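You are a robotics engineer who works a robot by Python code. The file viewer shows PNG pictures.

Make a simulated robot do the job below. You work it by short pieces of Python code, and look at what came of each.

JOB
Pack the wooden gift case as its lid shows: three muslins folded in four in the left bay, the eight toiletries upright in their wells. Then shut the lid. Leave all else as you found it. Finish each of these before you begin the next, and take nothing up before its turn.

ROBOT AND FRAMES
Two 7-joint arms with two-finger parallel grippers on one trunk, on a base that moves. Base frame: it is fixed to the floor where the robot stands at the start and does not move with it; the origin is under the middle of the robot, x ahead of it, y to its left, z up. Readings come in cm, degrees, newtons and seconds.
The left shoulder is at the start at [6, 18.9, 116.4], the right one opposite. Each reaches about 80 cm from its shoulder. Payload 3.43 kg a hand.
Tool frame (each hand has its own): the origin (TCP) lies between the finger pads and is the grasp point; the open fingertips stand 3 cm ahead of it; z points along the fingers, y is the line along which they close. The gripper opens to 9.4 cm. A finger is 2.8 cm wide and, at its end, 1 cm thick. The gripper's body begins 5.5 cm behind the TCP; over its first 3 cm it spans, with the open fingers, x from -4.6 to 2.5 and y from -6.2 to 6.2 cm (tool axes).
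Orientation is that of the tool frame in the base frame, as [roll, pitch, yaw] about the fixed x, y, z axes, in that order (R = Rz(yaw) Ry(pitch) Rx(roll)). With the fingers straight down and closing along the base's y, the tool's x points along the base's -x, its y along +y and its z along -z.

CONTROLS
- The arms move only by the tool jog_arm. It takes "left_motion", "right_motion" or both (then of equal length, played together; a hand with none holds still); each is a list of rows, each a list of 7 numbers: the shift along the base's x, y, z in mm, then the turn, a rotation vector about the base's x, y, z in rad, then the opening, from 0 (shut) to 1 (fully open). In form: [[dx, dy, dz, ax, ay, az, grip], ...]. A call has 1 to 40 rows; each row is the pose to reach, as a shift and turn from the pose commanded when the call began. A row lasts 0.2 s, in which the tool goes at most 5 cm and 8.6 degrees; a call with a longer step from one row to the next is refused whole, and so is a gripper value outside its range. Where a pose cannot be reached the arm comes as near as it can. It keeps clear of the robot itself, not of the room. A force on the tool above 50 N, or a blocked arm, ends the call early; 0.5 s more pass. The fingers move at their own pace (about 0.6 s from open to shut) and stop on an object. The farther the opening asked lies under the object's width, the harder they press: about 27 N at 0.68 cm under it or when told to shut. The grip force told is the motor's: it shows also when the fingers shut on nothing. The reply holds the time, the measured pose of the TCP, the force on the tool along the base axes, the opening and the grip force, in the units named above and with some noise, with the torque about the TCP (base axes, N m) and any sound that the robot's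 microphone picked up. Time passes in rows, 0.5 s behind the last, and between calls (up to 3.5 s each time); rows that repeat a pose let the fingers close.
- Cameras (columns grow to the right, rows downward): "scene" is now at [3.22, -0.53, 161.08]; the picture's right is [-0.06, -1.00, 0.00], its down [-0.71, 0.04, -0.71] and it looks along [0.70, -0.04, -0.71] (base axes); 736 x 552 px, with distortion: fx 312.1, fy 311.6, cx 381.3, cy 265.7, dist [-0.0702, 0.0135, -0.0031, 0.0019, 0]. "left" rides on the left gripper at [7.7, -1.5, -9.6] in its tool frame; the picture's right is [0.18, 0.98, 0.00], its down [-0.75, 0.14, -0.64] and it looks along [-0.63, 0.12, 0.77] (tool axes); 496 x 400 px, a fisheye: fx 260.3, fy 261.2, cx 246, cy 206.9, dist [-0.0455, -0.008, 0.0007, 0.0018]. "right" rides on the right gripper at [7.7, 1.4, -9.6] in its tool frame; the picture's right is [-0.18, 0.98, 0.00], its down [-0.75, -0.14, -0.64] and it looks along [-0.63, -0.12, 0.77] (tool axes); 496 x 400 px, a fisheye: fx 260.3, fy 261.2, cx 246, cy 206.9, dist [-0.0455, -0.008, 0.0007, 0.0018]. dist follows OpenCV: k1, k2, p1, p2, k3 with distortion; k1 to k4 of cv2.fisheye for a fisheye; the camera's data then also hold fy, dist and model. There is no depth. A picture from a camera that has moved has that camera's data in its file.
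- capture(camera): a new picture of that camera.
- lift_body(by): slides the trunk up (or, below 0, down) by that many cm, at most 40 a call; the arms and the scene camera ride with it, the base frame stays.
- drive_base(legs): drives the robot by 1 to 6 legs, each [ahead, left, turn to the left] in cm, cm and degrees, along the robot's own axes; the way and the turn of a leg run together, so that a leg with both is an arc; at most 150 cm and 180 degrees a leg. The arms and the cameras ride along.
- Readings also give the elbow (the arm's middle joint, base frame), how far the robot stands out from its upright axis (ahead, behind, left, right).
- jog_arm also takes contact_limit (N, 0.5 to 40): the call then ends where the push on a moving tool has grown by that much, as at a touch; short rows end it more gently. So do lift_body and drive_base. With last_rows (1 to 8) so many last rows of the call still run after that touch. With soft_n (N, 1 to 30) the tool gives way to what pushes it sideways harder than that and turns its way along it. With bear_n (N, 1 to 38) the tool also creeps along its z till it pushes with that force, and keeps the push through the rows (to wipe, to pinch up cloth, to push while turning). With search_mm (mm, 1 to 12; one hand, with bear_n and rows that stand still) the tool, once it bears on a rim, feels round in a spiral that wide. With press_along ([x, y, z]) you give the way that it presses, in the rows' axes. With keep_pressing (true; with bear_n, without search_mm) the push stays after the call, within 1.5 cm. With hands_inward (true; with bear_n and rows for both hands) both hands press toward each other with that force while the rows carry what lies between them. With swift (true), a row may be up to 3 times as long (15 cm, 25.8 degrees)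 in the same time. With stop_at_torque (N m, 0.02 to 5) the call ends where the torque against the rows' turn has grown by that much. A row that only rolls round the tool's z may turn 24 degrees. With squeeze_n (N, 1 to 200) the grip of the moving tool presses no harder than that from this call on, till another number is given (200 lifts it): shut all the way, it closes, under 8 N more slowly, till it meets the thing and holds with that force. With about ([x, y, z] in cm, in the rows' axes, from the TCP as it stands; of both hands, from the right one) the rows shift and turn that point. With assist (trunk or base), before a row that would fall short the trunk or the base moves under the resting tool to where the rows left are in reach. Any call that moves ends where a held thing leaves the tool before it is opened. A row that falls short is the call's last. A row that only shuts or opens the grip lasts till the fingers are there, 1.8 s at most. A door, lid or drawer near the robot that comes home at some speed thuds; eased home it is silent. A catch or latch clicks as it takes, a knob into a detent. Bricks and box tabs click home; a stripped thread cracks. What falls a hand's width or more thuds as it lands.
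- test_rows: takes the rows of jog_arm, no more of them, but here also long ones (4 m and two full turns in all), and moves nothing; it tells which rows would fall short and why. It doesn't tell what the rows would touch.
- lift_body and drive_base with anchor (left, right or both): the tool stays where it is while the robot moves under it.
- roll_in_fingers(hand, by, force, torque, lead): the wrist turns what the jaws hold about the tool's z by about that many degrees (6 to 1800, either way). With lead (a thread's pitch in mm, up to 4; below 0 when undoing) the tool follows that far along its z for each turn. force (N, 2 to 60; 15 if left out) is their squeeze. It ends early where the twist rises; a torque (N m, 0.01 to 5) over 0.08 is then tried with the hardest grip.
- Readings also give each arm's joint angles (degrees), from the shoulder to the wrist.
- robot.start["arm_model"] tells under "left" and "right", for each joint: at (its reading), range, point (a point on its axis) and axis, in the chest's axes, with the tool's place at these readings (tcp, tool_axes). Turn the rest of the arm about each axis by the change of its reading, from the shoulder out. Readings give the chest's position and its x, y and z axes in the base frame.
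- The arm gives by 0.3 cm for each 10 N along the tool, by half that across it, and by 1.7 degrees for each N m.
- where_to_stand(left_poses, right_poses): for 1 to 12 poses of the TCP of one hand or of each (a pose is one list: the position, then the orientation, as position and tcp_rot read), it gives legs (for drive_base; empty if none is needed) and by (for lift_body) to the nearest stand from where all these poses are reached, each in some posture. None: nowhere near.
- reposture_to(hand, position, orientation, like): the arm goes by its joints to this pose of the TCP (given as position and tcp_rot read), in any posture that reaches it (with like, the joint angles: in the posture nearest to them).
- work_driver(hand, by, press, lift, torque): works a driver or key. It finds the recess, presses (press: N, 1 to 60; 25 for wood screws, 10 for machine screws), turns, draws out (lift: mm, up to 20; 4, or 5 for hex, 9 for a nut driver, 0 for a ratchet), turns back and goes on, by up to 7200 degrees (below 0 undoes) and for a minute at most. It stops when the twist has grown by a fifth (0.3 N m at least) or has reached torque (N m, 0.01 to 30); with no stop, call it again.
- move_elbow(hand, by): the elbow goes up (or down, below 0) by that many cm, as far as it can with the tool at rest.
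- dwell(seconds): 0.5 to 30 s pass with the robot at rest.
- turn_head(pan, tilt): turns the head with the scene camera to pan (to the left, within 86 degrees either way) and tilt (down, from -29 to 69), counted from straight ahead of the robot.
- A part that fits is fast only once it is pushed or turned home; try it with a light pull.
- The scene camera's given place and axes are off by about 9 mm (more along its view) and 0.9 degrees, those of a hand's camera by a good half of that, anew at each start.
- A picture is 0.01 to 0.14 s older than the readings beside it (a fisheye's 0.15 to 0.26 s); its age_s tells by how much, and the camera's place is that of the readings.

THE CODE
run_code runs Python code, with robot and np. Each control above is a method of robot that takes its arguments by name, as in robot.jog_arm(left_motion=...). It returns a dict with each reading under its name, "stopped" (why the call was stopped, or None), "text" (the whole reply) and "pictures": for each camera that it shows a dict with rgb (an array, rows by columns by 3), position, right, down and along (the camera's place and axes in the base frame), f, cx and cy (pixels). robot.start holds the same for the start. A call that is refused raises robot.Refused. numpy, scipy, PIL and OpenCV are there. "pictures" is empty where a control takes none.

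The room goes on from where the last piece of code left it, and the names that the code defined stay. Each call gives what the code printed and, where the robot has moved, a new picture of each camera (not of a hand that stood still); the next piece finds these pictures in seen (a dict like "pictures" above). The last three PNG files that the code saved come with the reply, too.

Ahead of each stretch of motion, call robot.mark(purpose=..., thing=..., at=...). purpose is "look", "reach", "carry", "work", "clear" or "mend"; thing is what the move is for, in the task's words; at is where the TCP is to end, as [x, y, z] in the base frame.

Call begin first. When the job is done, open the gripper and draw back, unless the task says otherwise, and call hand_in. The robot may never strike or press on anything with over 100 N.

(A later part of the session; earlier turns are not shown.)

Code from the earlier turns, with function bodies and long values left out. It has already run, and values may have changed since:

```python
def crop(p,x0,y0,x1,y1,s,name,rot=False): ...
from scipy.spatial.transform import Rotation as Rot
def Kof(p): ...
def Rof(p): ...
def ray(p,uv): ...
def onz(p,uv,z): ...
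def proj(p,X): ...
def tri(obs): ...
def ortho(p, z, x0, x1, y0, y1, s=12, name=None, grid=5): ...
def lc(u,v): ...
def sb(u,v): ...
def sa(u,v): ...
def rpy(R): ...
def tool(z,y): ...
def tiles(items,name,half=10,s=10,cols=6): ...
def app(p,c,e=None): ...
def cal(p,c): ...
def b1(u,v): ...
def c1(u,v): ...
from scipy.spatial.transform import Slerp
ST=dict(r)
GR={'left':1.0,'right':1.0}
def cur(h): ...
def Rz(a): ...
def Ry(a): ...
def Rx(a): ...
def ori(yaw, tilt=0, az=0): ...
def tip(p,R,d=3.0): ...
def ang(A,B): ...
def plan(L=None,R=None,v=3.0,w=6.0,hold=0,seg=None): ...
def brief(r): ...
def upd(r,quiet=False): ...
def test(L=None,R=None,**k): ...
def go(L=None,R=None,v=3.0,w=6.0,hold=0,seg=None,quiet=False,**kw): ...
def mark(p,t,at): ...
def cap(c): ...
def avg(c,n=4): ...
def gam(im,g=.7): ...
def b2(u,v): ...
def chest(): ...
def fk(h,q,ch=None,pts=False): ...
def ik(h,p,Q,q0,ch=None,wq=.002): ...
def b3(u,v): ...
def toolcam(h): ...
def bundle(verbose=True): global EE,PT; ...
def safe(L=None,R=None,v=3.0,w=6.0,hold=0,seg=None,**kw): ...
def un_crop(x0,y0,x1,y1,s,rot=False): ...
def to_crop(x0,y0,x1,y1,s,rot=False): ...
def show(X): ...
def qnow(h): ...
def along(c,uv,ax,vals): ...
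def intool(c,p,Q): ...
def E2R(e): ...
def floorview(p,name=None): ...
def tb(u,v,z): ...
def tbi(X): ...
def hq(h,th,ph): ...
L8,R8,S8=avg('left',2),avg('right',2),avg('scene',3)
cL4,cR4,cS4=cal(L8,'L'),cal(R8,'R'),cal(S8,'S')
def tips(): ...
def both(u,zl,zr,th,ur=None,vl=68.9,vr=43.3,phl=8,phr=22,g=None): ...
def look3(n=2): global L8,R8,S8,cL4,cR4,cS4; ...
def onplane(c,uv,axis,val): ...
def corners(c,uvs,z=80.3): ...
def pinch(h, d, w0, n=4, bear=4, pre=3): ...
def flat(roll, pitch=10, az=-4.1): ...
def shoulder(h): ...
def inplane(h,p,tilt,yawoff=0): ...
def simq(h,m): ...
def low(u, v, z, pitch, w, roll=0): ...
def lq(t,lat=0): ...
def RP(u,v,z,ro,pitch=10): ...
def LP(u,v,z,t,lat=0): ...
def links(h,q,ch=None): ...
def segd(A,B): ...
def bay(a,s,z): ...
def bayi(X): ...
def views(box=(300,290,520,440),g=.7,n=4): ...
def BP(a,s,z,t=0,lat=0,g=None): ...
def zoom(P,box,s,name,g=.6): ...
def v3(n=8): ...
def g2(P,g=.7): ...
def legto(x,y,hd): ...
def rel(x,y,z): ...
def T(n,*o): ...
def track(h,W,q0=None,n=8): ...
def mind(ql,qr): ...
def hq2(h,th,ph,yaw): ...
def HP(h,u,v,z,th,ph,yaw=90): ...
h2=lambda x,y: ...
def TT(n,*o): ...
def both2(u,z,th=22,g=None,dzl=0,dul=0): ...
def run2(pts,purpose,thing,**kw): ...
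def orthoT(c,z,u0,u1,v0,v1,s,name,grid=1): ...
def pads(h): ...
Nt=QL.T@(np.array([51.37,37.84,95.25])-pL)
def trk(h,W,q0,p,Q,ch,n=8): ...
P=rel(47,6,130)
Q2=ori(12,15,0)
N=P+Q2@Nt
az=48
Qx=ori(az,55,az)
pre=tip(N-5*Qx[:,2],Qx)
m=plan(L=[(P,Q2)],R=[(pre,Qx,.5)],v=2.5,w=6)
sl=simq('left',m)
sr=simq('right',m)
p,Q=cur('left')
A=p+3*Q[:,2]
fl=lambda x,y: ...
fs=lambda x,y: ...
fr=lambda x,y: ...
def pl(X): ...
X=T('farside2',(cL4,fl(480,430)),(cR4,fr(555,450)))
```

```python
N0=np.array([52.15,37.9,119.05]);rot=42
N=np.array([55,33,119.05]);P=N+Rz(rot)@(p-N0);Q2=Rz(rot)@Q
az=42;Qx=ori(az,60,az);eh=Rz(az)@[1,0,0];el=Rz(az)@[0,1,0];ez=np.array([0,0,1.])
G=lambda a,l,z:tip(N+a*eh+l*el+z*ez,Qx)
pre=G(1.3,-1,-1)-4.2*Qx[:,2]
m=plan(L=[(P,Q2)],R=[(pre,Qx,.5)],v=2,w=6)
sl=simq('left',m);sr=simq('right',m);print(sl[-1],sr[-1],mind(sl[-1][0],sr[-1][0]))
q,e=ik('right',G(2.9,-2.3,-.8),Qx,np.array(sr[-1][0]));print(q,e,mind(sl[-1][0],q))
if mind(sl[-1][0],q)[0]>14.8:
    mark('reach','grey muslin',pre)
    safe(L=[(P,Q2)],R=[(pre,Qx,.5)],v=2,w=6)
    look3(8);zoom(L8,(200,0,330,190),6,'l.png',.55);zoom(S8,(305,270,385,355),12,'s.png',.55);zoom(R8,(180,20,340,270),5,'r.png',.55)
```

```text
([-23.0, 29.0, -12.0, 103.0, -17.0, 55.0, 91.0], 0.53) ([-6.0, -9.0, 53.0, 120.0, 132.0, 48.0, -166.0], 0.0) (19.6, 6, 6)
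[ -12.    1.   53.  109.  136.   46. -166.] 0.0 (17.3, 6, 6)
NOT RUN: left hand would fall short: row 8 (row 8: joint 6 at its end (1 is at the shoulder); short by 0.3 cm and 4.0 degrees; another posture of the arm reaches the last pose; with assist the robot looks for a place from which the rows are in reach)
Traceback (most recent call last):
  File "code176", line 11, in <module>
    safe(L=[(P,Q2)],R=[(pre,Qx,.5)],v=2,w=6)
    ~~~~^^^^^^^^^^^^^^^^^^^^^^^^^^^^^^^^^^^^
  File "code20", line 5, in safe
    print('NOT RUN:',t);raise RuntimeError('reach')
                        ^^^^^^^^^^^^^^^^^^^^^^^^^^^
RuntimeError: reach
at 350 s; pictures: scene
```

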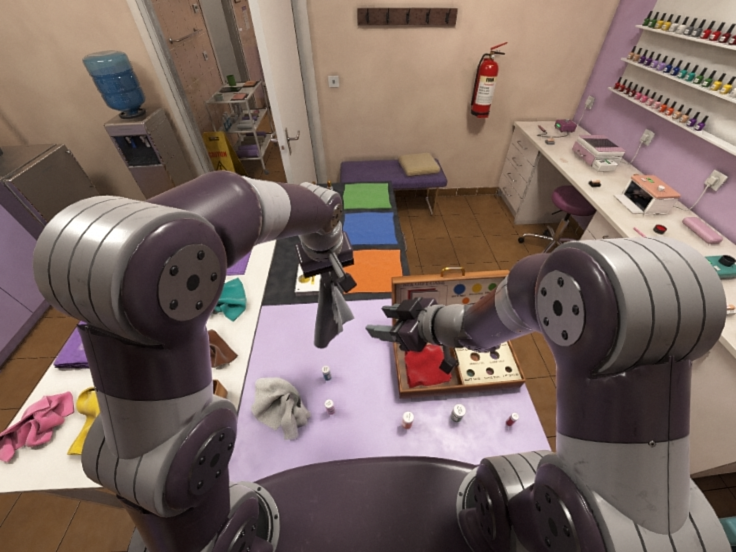

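```python
N=np.array([55,33.5,115]);P=N+Rz(rot)@(p-N0)
az=45;Qx=ori(az,57,az);eh=Rz(az)@[1,0,0];el=Rz(az)@[0,1,0]
pre=G(1.3,-1,-1)-4.2*Qx[:,2]
m=plan(L=[(P,Q2)],R=[(pre,Qx,.5)],v=2,w=6)
sl=simq('left',m);sr=simq('right',m);print(sl[-1],sr[-1],mind(sl[-1][0],sr[-1][0]))
q,e=ik('right',G(2.9,-2.3,-.8),Qx,np.array(sr[-1][0]));print(q,e,mind(sl[-1][0],q))
if mind(sl[-1][0],q)[0]>14.8:
    mark('reach','grey muslin',pre)
    safe(L=[(P,Q2)],R=[(pre,Qx,.5)],v=2,w=6)
    look3(8);zoom(L8,(200,0,330,190),6,'l.png',.55);zoom(S8,(305,270,385,355),12,'s.png',.55);zoom(R8,(180,20,340,270),5,'r.png',.55)
```

```text
([-23.0, 30.0, -6.0, 103.0, -18.0, 50.0, 93.0], 0.0) ([-7.0, -3.0, 55.0, 115.0, 131.0, 49.0, -169.0], 0.0) (17.7, 6, 6)
[ -12.    7.   54.  104.  135.   46. -168.] 0.0 (15.6, 6, 6)
left [60.76, 38.85, 126.09] [-176.8, 14.7, -125.7] F [0.2, 0.6, -0.4] w 0.63 12.0 q [-22.6, 28.3, -4.7, 102.2, -18.4, 50.1, 92.4]
right [52.34, 29.47, 117.92] [179.8, 56.9, -135.0] F [0.0, 0.5, 0.0] w 4.74 0.0 q [-6.8, -4.1, 56.0, 115.1, 129.8, 48.0, -168.1]
t 351.8 base [12.63, 35.65, -4.6] stopped None ["left joints allow a turn about the tool's z of: [260.0, -80.0]", "right joints allow a turn about the tool's z of: [350.0, -10.0]", 'stops so far: 2, the hardest at 50 N']
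at 352 s; pictures: scene, right, left, l.png, s.png, r.png
```

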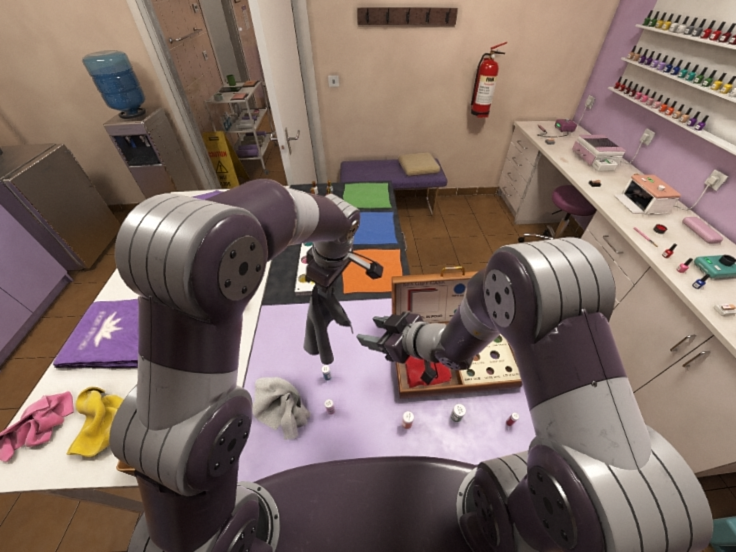

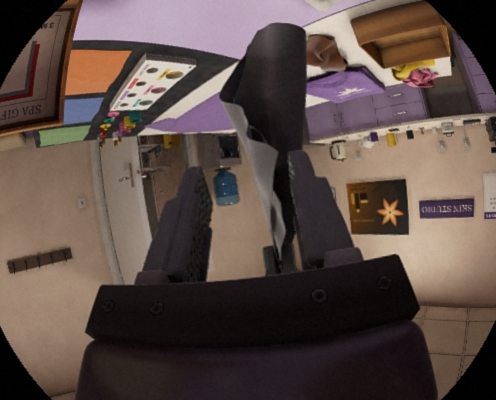

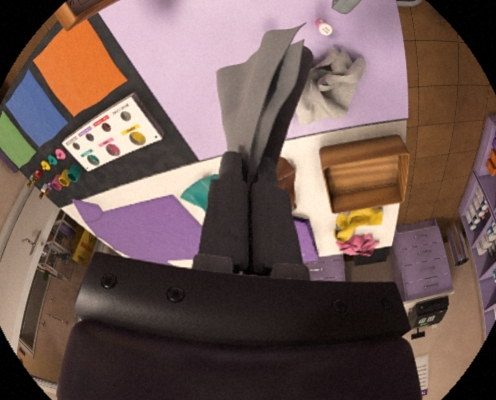

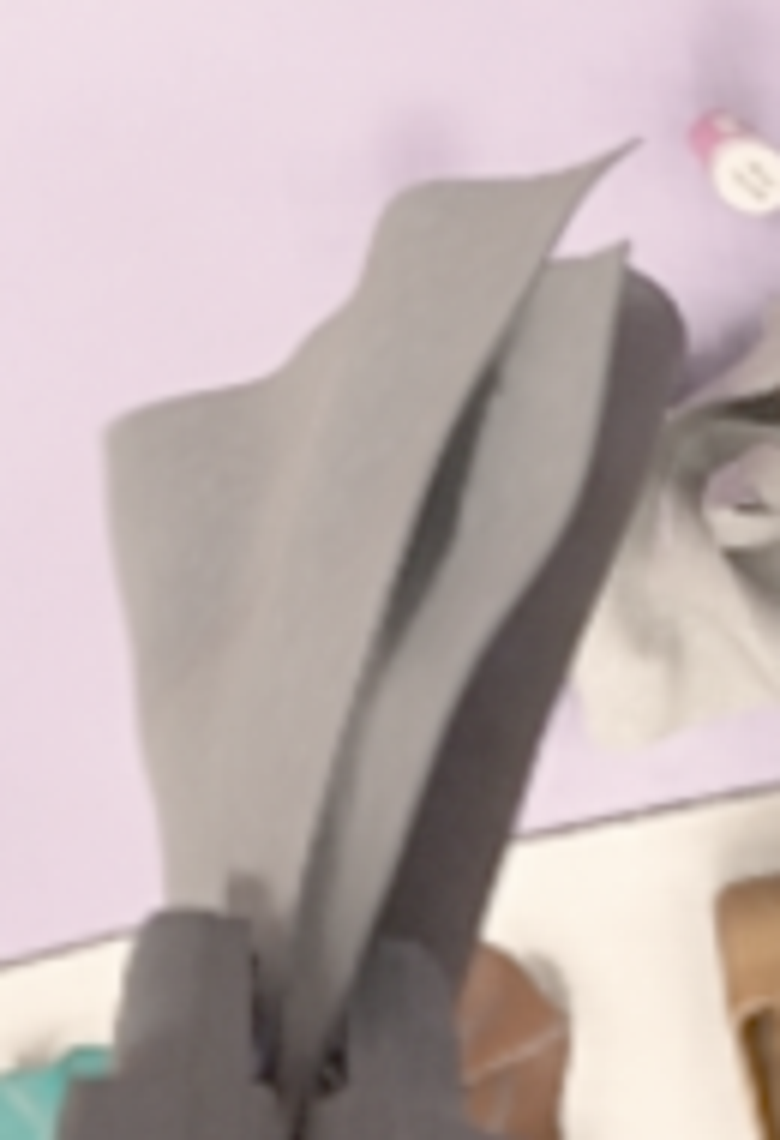

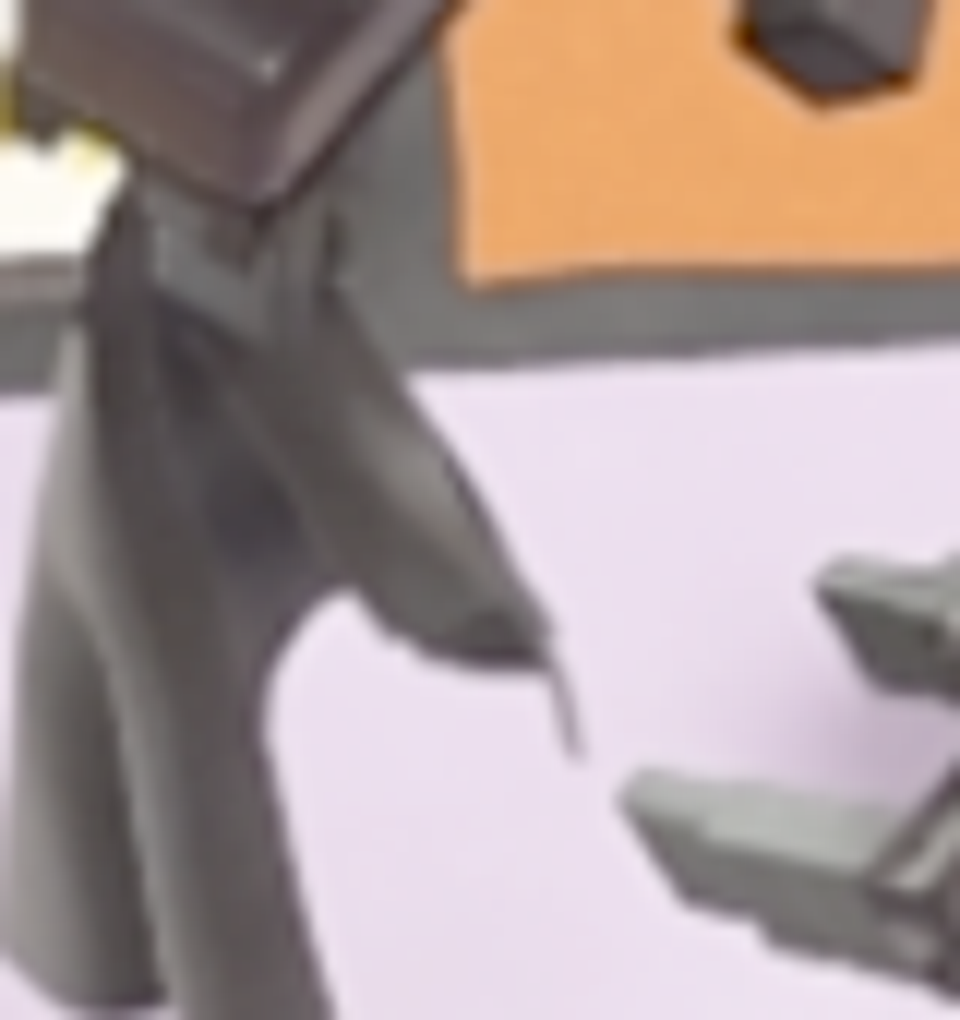

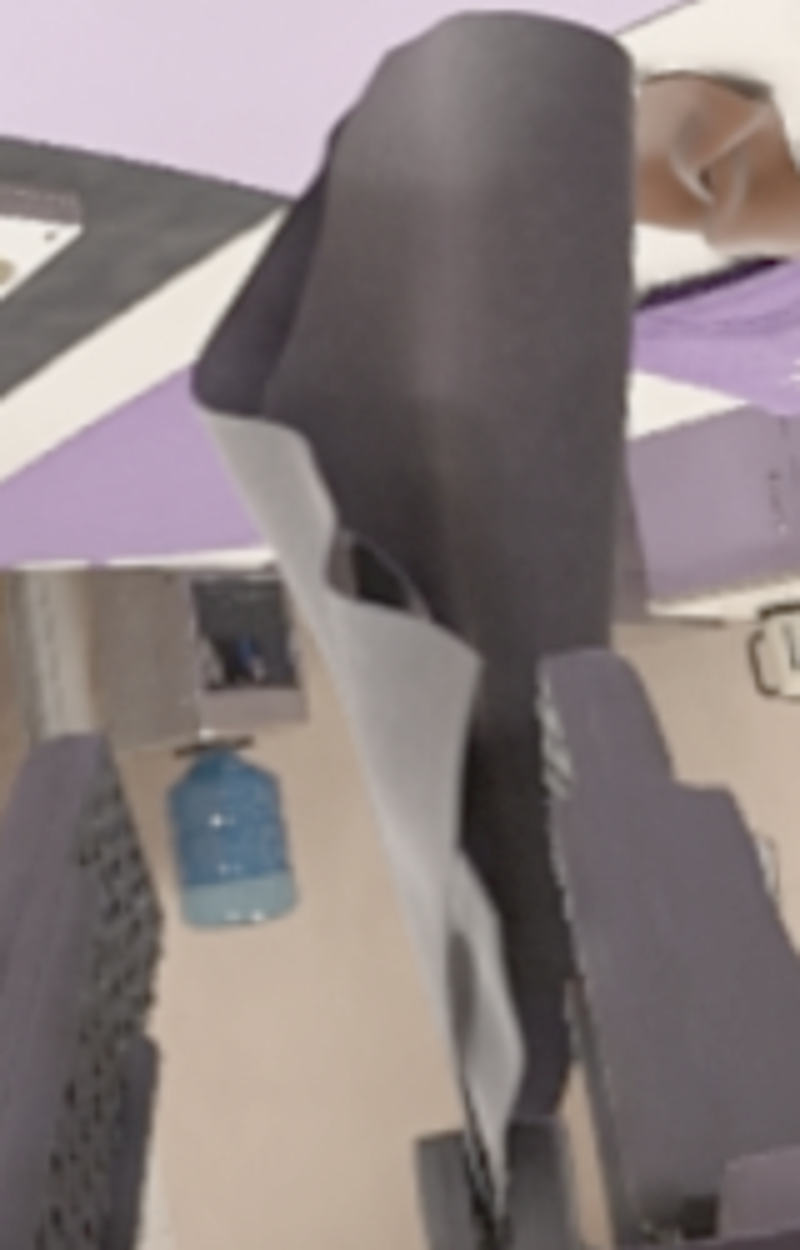

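```python
p,Q=cur('left');A=p+3*Q[:,2]
def loc(X): d=X-N;print('   rel',np.round([d@eh,d@el,d[2]],1))
for nm,o in [('near',[(cL4,fl(642,138)),(cR4,fr(480,660)),(cS4,fs(580,762))]),('near RS',[(cR4,fr(480,660)),(cS4,fs(580,762))]),('near LR',[(cL4,fl(642,138)),(cR4,fr(480,660))]),('far',[(cL4,fl(628,240)),(cS4,fs(552,655))]),('far R',[(cL4,fl(628,240)),(cR4,fr(462,850))]),('side',[(cL4,fl(405,190)),(cR4,fr(330,585))]),('farside',[(cS4,fs(430,655)),(cR4,fr(400,570))])]:
    X=T(nm,*o);pl(X);loc(X)
pr,Qr=cur('right');loc(pr+3*Qr[:,2]);pl(pr+3*Qr[:,2]+2.37*Qr[:,1]);pl(pr+3*Qr[:,2]-2.37*Qr[:,1])
```

```text
near [ 54.93  34.57 114.82] [-6.4 -4.8 -8.4] 11.6 2.4
   L [652. 139.] S [577. 764.] R [469. 662.] tool [9.5 2.7 9. ]
   rel [ 0.7  0.8 -0.2]
near RS [ 54.82  34.56 114.88] [-6.5 -4.8 -8.3] 11.6 1.2
   L [661. 137.] S [578. 767.] R [474. 665.] tool [9.6 2.8 8.9]
   rel [ 0.6  0.9 -0.1]
near LR [ 54.94  34.63 114.8 ] [-6.4 -4.7 -8.4] 11.6 1.9
   L [653. 143.] S [574. 765.] R [471. 660.] tool [9.5 2.8 9. ]
   rel [ 0.8  0.8 -0.2]
far [ 55.64  34.87 117.57] [-5.7 -4.5 -5.6] 9.2 1.3
   L [629. 233.] S [548. 654.] R [478. 861.] tool [8.2 2.2 6.5]
   rel [1.4 0.5 2.6]
far R [ 55.76  34.89 117.43] [-5.6 -4.5 -5.8] 9.2 1.9
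   L [617. 235.] S [547. 653.] R [472. 851.] tool [8.1 2.1 6.7]
   rel [1.5 0.4 2.4]
side [ 58.01  34.76 113.07] [ -3.3  -4.6 -10.1] 11.6 2.1
   L [417. 196.] S [559. 682.] R [320. 586.] tool [ 8.1  0.5 11.3]
   rel [ 3.  -1.2 -1.9]
farside [ 59.11  37.38 112.67] [ -2.2  -2.  -10.5] 10.9 1.6
   L [421. 373.] S [426. 664.] R [393. 576.] tool [ 5.5  1.2 12.4]
   rel [ 5.6 -0.2 -2.3]
   rel [-2.2 -1.   1.3]
   L [831. -14.] S [673. 825.] R [543. 758.] tool [11.8  3.7  6.8]
   L [ 397. -192.] S [829. 652.] R [139. 821.] tool [12.6 -1.   6.9]
at 352 s; pictures: none, as the robot has not moved
```

```python
W=[(G(2.0,-.4,-1.2),Qx,.5),(G(2.1,-2.2,-1.2),Qx,.2),(G(3.3,-2.2,-1.05),Qx,.2)]
mark('reach','grey muslin',W[-1][0])
m=plan(R=W,seg=[4,4,2]);m['right_motion'].append(m['right_motion'][-1][:6]+[0])
t=robot.test_rows(**m)['text'];print(t)
if 'every row' in t:
    upd(robot.jog_arm(**m));GR['right']=0
    look3(8);zoom(L8,(200,0,330,190),6,'l.png',.55);zoom(S8,(305,270,385,355),12,'s.png',.55);zoom(R8,(180,20,340,270),5,'r.png',.55)
```

```text
every row is in reach
left [60.79, 38.84, 126.06] [-176.9, 14.7, -125.8] F [0.1, 0.2, -0.6] w 0.63 12.2 q [-22.6, 29.3, -6.4, 103.2, -18.5, 49.9, 92.5]
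right [57.16, 32.54, 115.51] [179.7, 57.2, -135.3] F [0.4, 0.1, -0.2] w 0.6 26.6 q [-12.7, -2.6, 69.5, 92.7, 131.3, 42.1, -161.8]
t 355.5 base [12.63, 35.65, -4.6] stopped None ["right joints allow a turn about the tool's z of: [350.0, -20.0]", 'stops so far: 2, the hardest at 50 N']
at 356 s; pictures: scene, right, l.png, s.png, r.png
```

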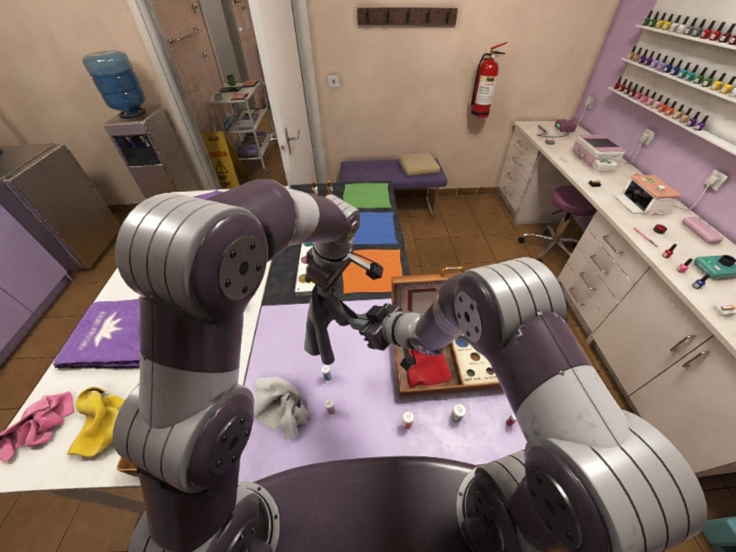

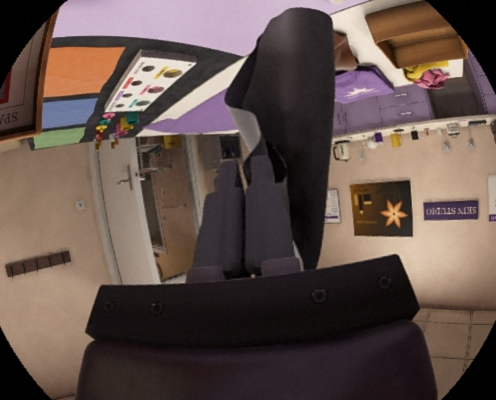

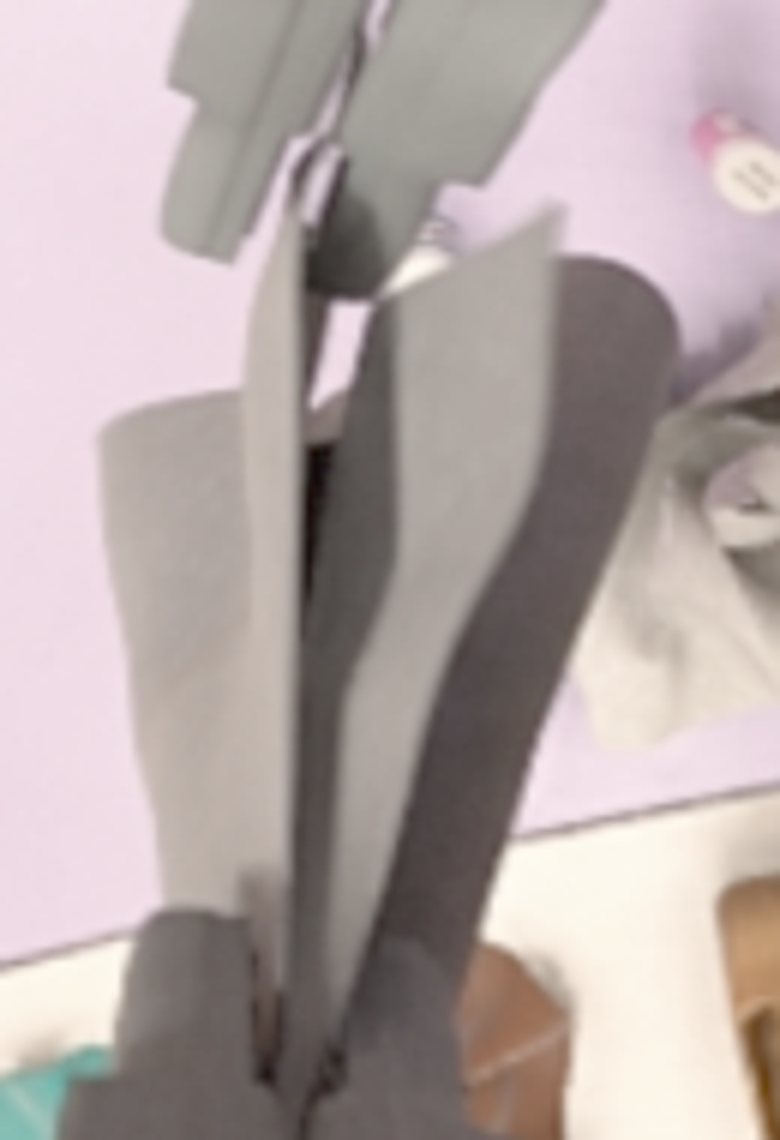

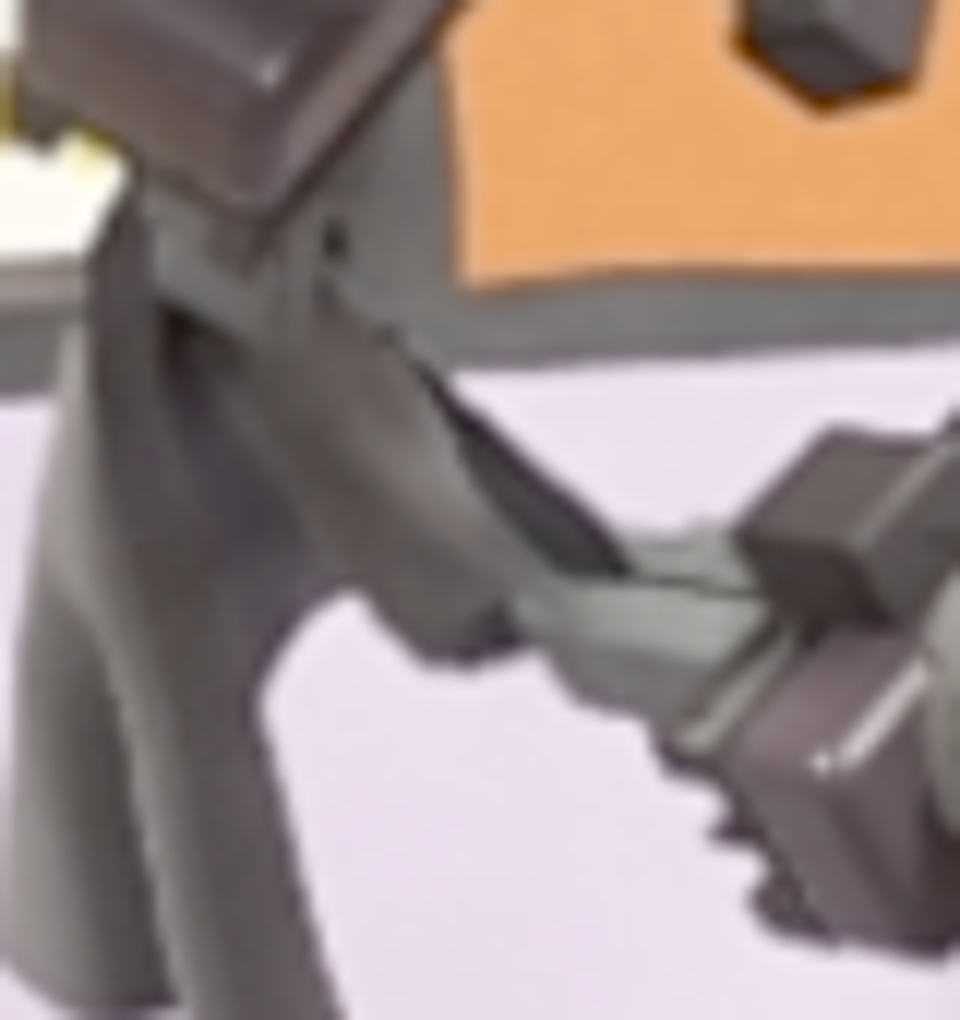

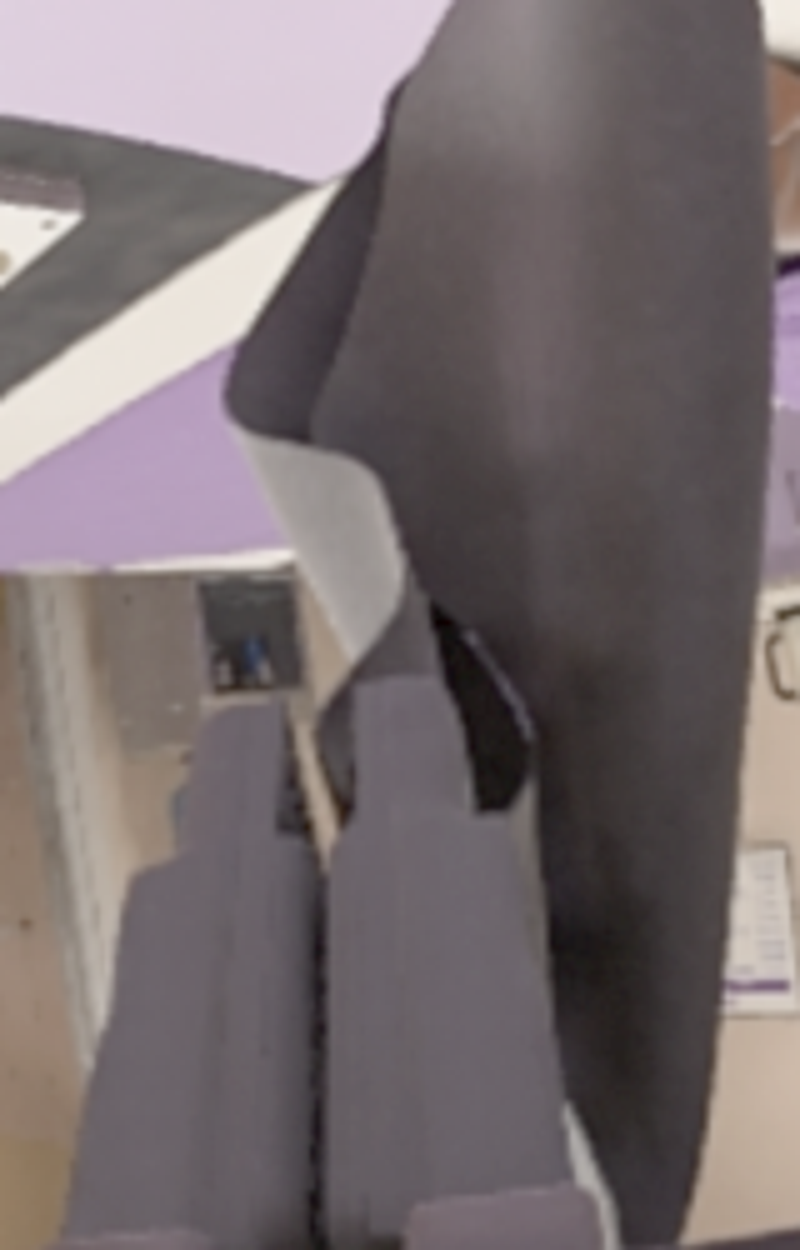

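```python
pr,Qr=cur('right');P=pr+np.array([-1.2,-2.2,2.2])
mark('carry','grey muslin',P+[0,0,8])
safe(R=[(P,Qr,0)],v=1.5,quiet=True)
upd(robot.lift_body(by=8))
look3(8);zoom(L8,(200,0,330,190),6,'l.png',.55);zoom(S8,(305,270,385,355),12,'s.png',.55);zoom(R8,(180,20,340,270),5,'r.png',.55)
```

```text
left [60.81, 38.79, 133.95] [-176.9, 14.6, -125.8] F [-0.4, -1.0, -1.4] w 0.63 11.6 q [-22.7, 29.5, -6.5, 103.3, -18.5, 49.7, 92.6]
right [55.98, 30.31, 125.7] [179.7, 57.1, -135.3] F [0.7, 1.7, 0.5] w 0.6 26.6 q [-8.3, -8.1, 67.9, 98.3, 124.9, 42.4, -158.6]
t 358.4 base [12.63, 35.65, -4.6] stopped None ['stops so far: 2, the hardest at 50 N']
at 359 s; pictures: scene, right, left, l.png, s.png, r.png
```

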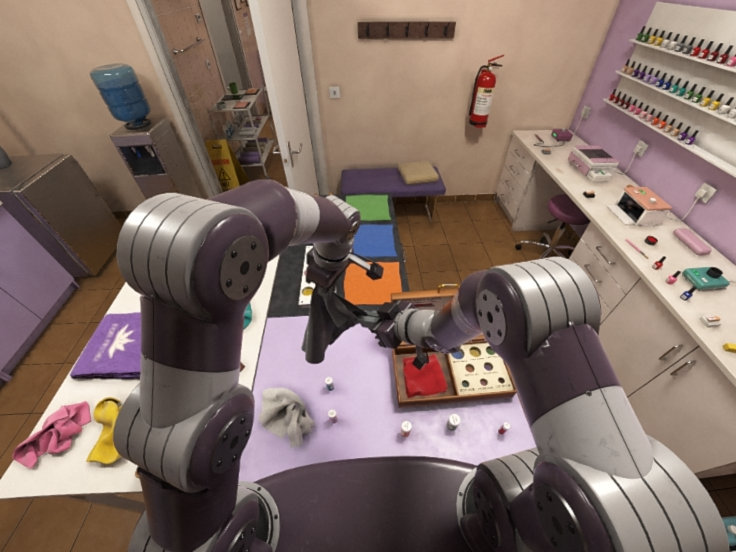

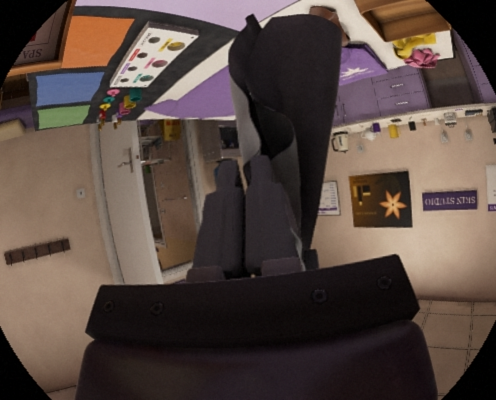

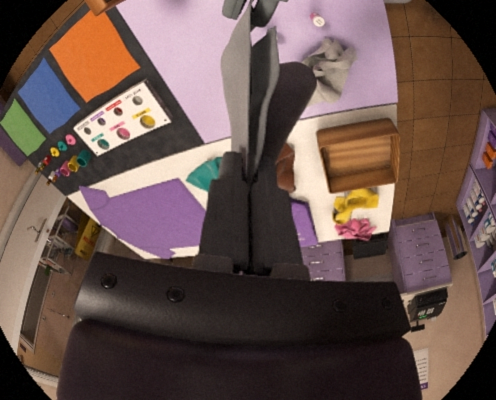

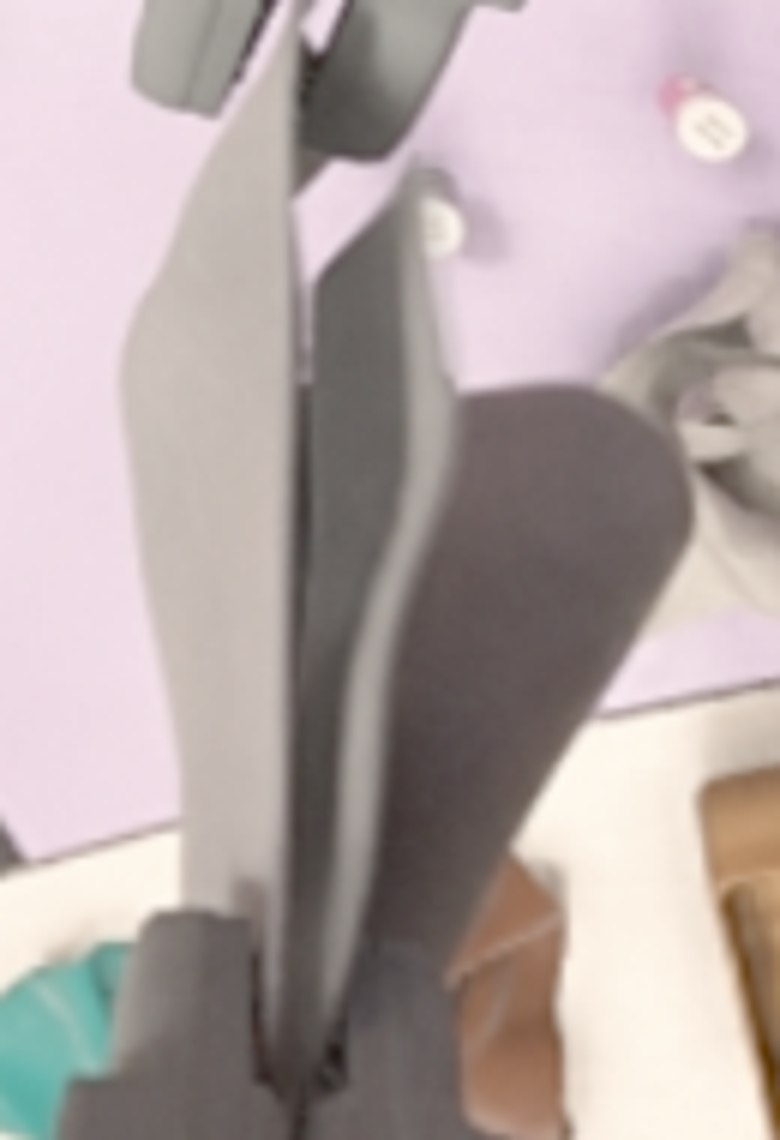

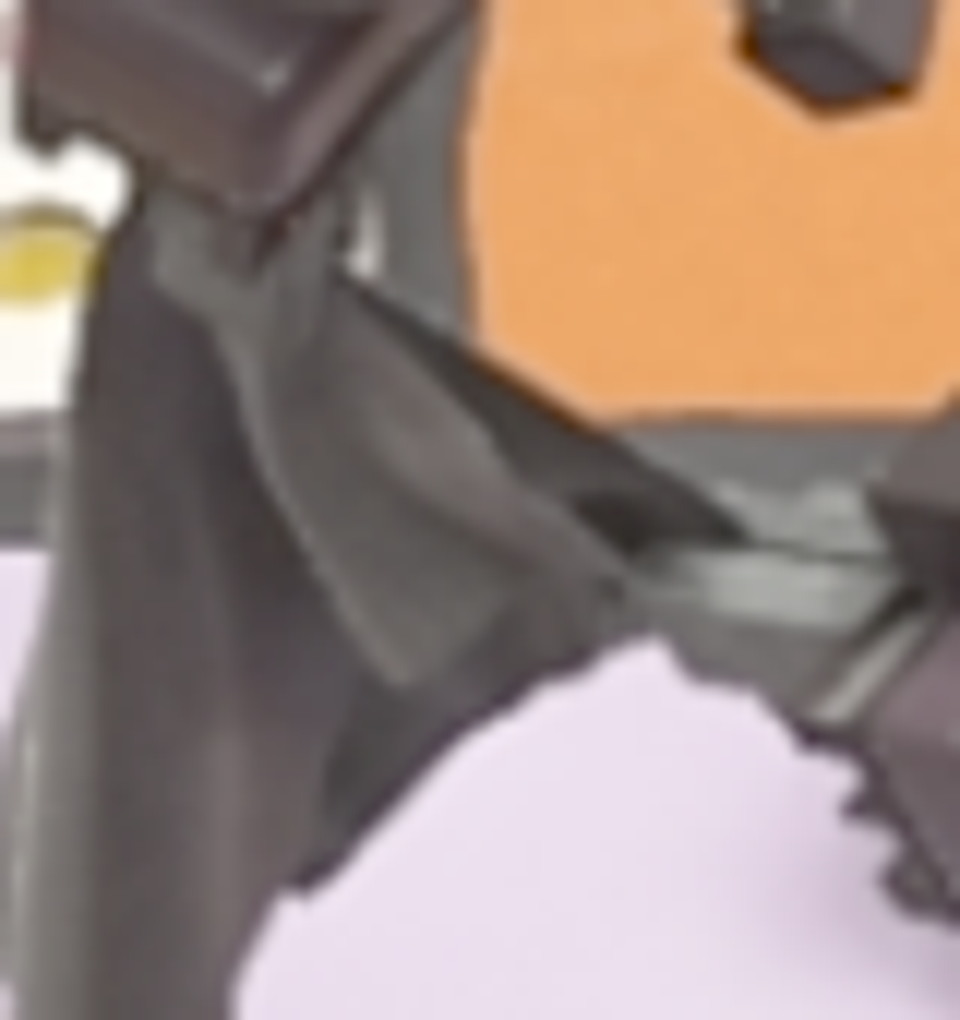

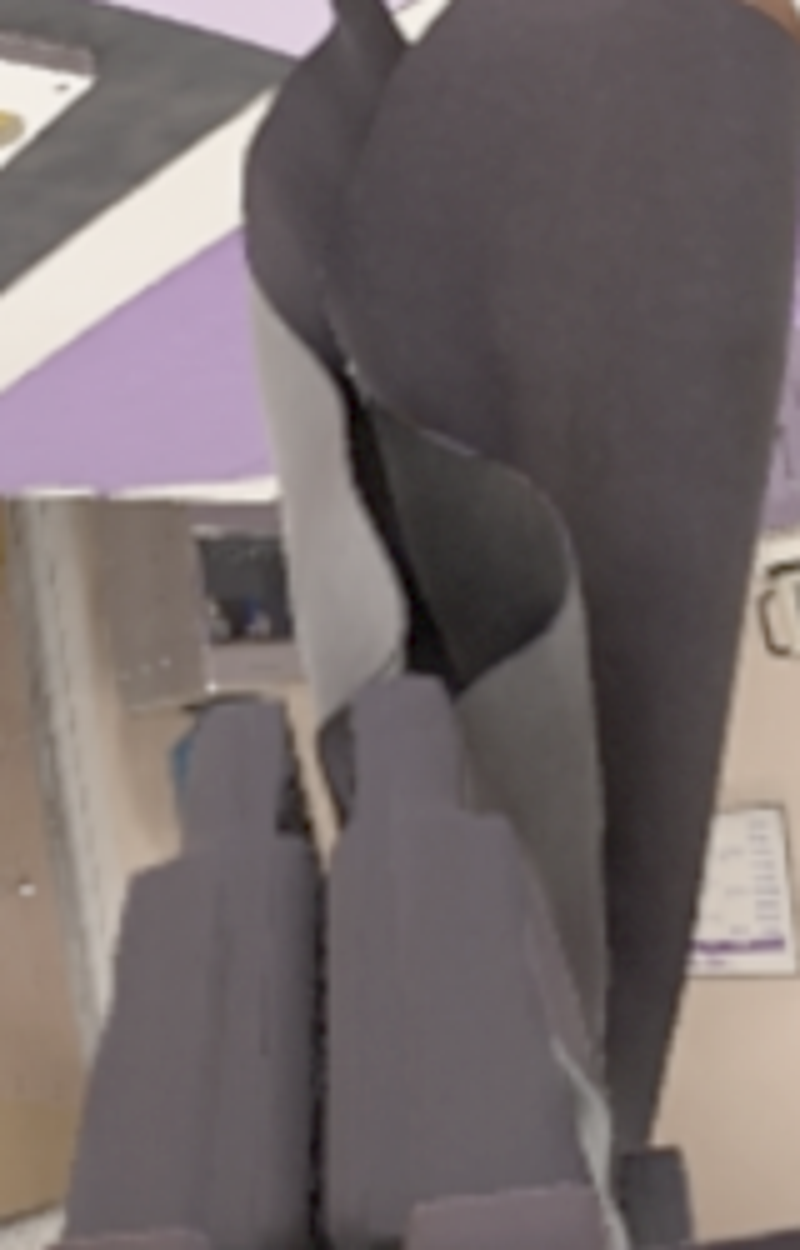

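```python
QRh=hq2('right',20,4,90);tR=rel(48,-3,137);PR=tip(tR,QRh)
QLg=ori(105,55,-75);tL=rel(45,15,120);PL=tip(tL,QLg)
pl_,Ql_=cur('left');pr,Qr=cur('right')
mid=Slerp([0,1],Rot.from_matrix([Ql_,QLg]))(.25).as_matrix()
Lw=[(pl_+[0,0,.1],Ql_,.5),(pl_+[0,6,3],mid,.5),(PL,QLg,.5)]
midr=Slerp([0,1],Rot.from_matrix([Qr,QRh]))(.2).as_matrix()
Rw=[(pr,Qr,0),(pr+[0,-.5,2],midr,0),(PR,QRh,0)]
m=plan(L=Lw,R=Rw,seg=[3,4,10])
sl=simq('left',m);sr=simq('right',m)
for a,b in list(zip(sl,sr))[::2]: print(a,b,mind(a[0],b[0])[0])
print(robot.test_rows(**m)['text'])
```

```text
([-22.0, 30.0, -6.0, 103.0, -18.0, 50.0, 92.0], 0.0) ([-8.0, -8.0, 68.0, 98.0, 125.0, 42.0, -158.0], 0.0) 16.8
([-22.0, 30.0, -6.0, 103.0, -18.0, 50.0, 92.0], 0.0) ([-8.0, -8.0, 68.0, 98.0, 125.0, 42.0, -158.0], 0.0) 16.8
([-18.0, 27.0, -6.0, 104.0, -10.0, 49.0, 87.0], 0.0) ([-9.0, -8.0, 66.0, 98.0, 121.0, 38.0, -157.0], 0.0) 18.2
([-8.0, 24.0, -7.0, 106.0, 2.0, 50.0, 75.0], 0.0) ([-9.0, -9.0, 60.0, 101.0, 113.0, 32.0, -153.0], 0.0) 22.4
([-1.0, 24.0, -7.0, 107.0, 16.0, 50.0, 67.0], 0.0) ([-11.0, -6.0, 50.0, 104.0, 100.0, 25.0, -146.0], 0.0) 23.2
([6.0, 24.0, -5.0, 110.0, 31.0, 50.0, 57.0], 0.0) ([-14.0, 1.0, 32.0, 111.0, 79.0, 19.0, -130.0], 0.0) 23.0
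([13.0, 27.0, -1.0, 112.0, 46.0, 50.0, 45.0], 0.0) ([-17.0, 10.0, 13.0, 116.0, 41.0, 18.0, -98.0], 0.0) 24.2
([18.0, 32.0, 4.0, 114.0, 61.0, 52.0, 32.0], 0.0) ([-19.0, 12.0, 6.0, 112.0, 10.0, 26.0, -73.0], 0.0) 26.7
([23.0, 51.0, -12.0, 126.0, 76.0, 55.0, 18.0], 0.42) ([-22.0, 14.0, 2.0, 106.0, -4.0, 38.0, -65.0], 0.0) 31.5
left hand would fall short: row 17, 18 (row 17: joint 6 at its end (1 is at the shoulder); short by 0.6 cm and 1.0 degrees; another posture of the arm reaches the last pose; with assist the robot looks for a place from which the rows are in reach)
at 359 s; pictures: scene
```

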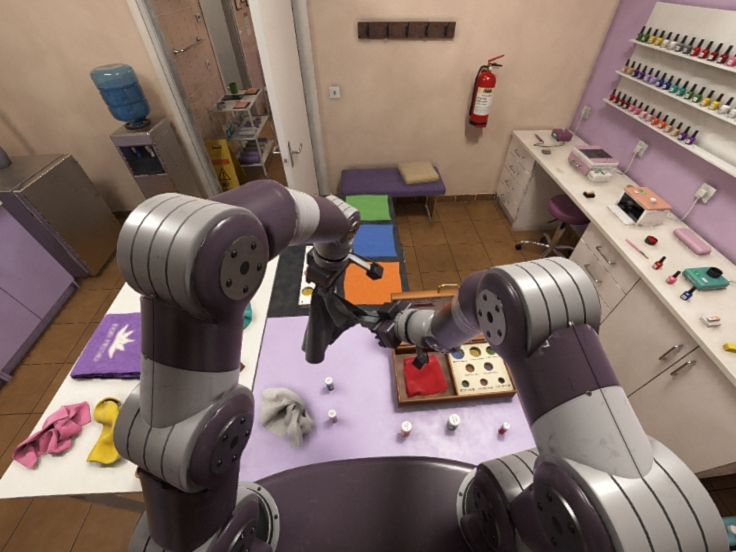

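```python
QLg=ori(112,52,-68);tL=rel(45,13,119);PL=tip(tL,QLg)
mid=Slerp([0,1],Rot.from_matrix([Ql_,QLg]))(.25).as_matrix()
Lw=[(pl_+[0,0,.1],Ql_,.5),(pl_+[0,6,3],mid,.5),(PL,QLg,.5)]
mark('reach','grey muslin',PL)
safe(L=Lw,R=Rw,seg=[3,4,10])
views((280,230,480,430),n=6)
```

```text
left [57.64, 47.22, 120.97] [-179.8, -51.6, -67.8] F [0.1, 0.7, 0.1] w 4.74 0.1 q [18.9, 35.2, 17.8, 116.7, 89.9, 50.9, 13.0]
right [59.14, 28.62, 139.78] [-159.9, 4.0, -92.9] F [0.4, 0.0, -0.5] w 0.6 27.0 q [-22.4, 16.8, -4.4, 108.4, -5.5, 39.0, -64.9]
t 363.8 base [12.63, 35.65, -4.6] stopped None ["left joints allow a turn about the tool's z of: [210.0, -160.0]", "right joints allow a turn about the tool's z of: [230.0, -100.0]", 'stops so far: 2, the hardest at 50 N']
at 364 s; pictures: scene, right, left, l.png, r.png, s.png
```

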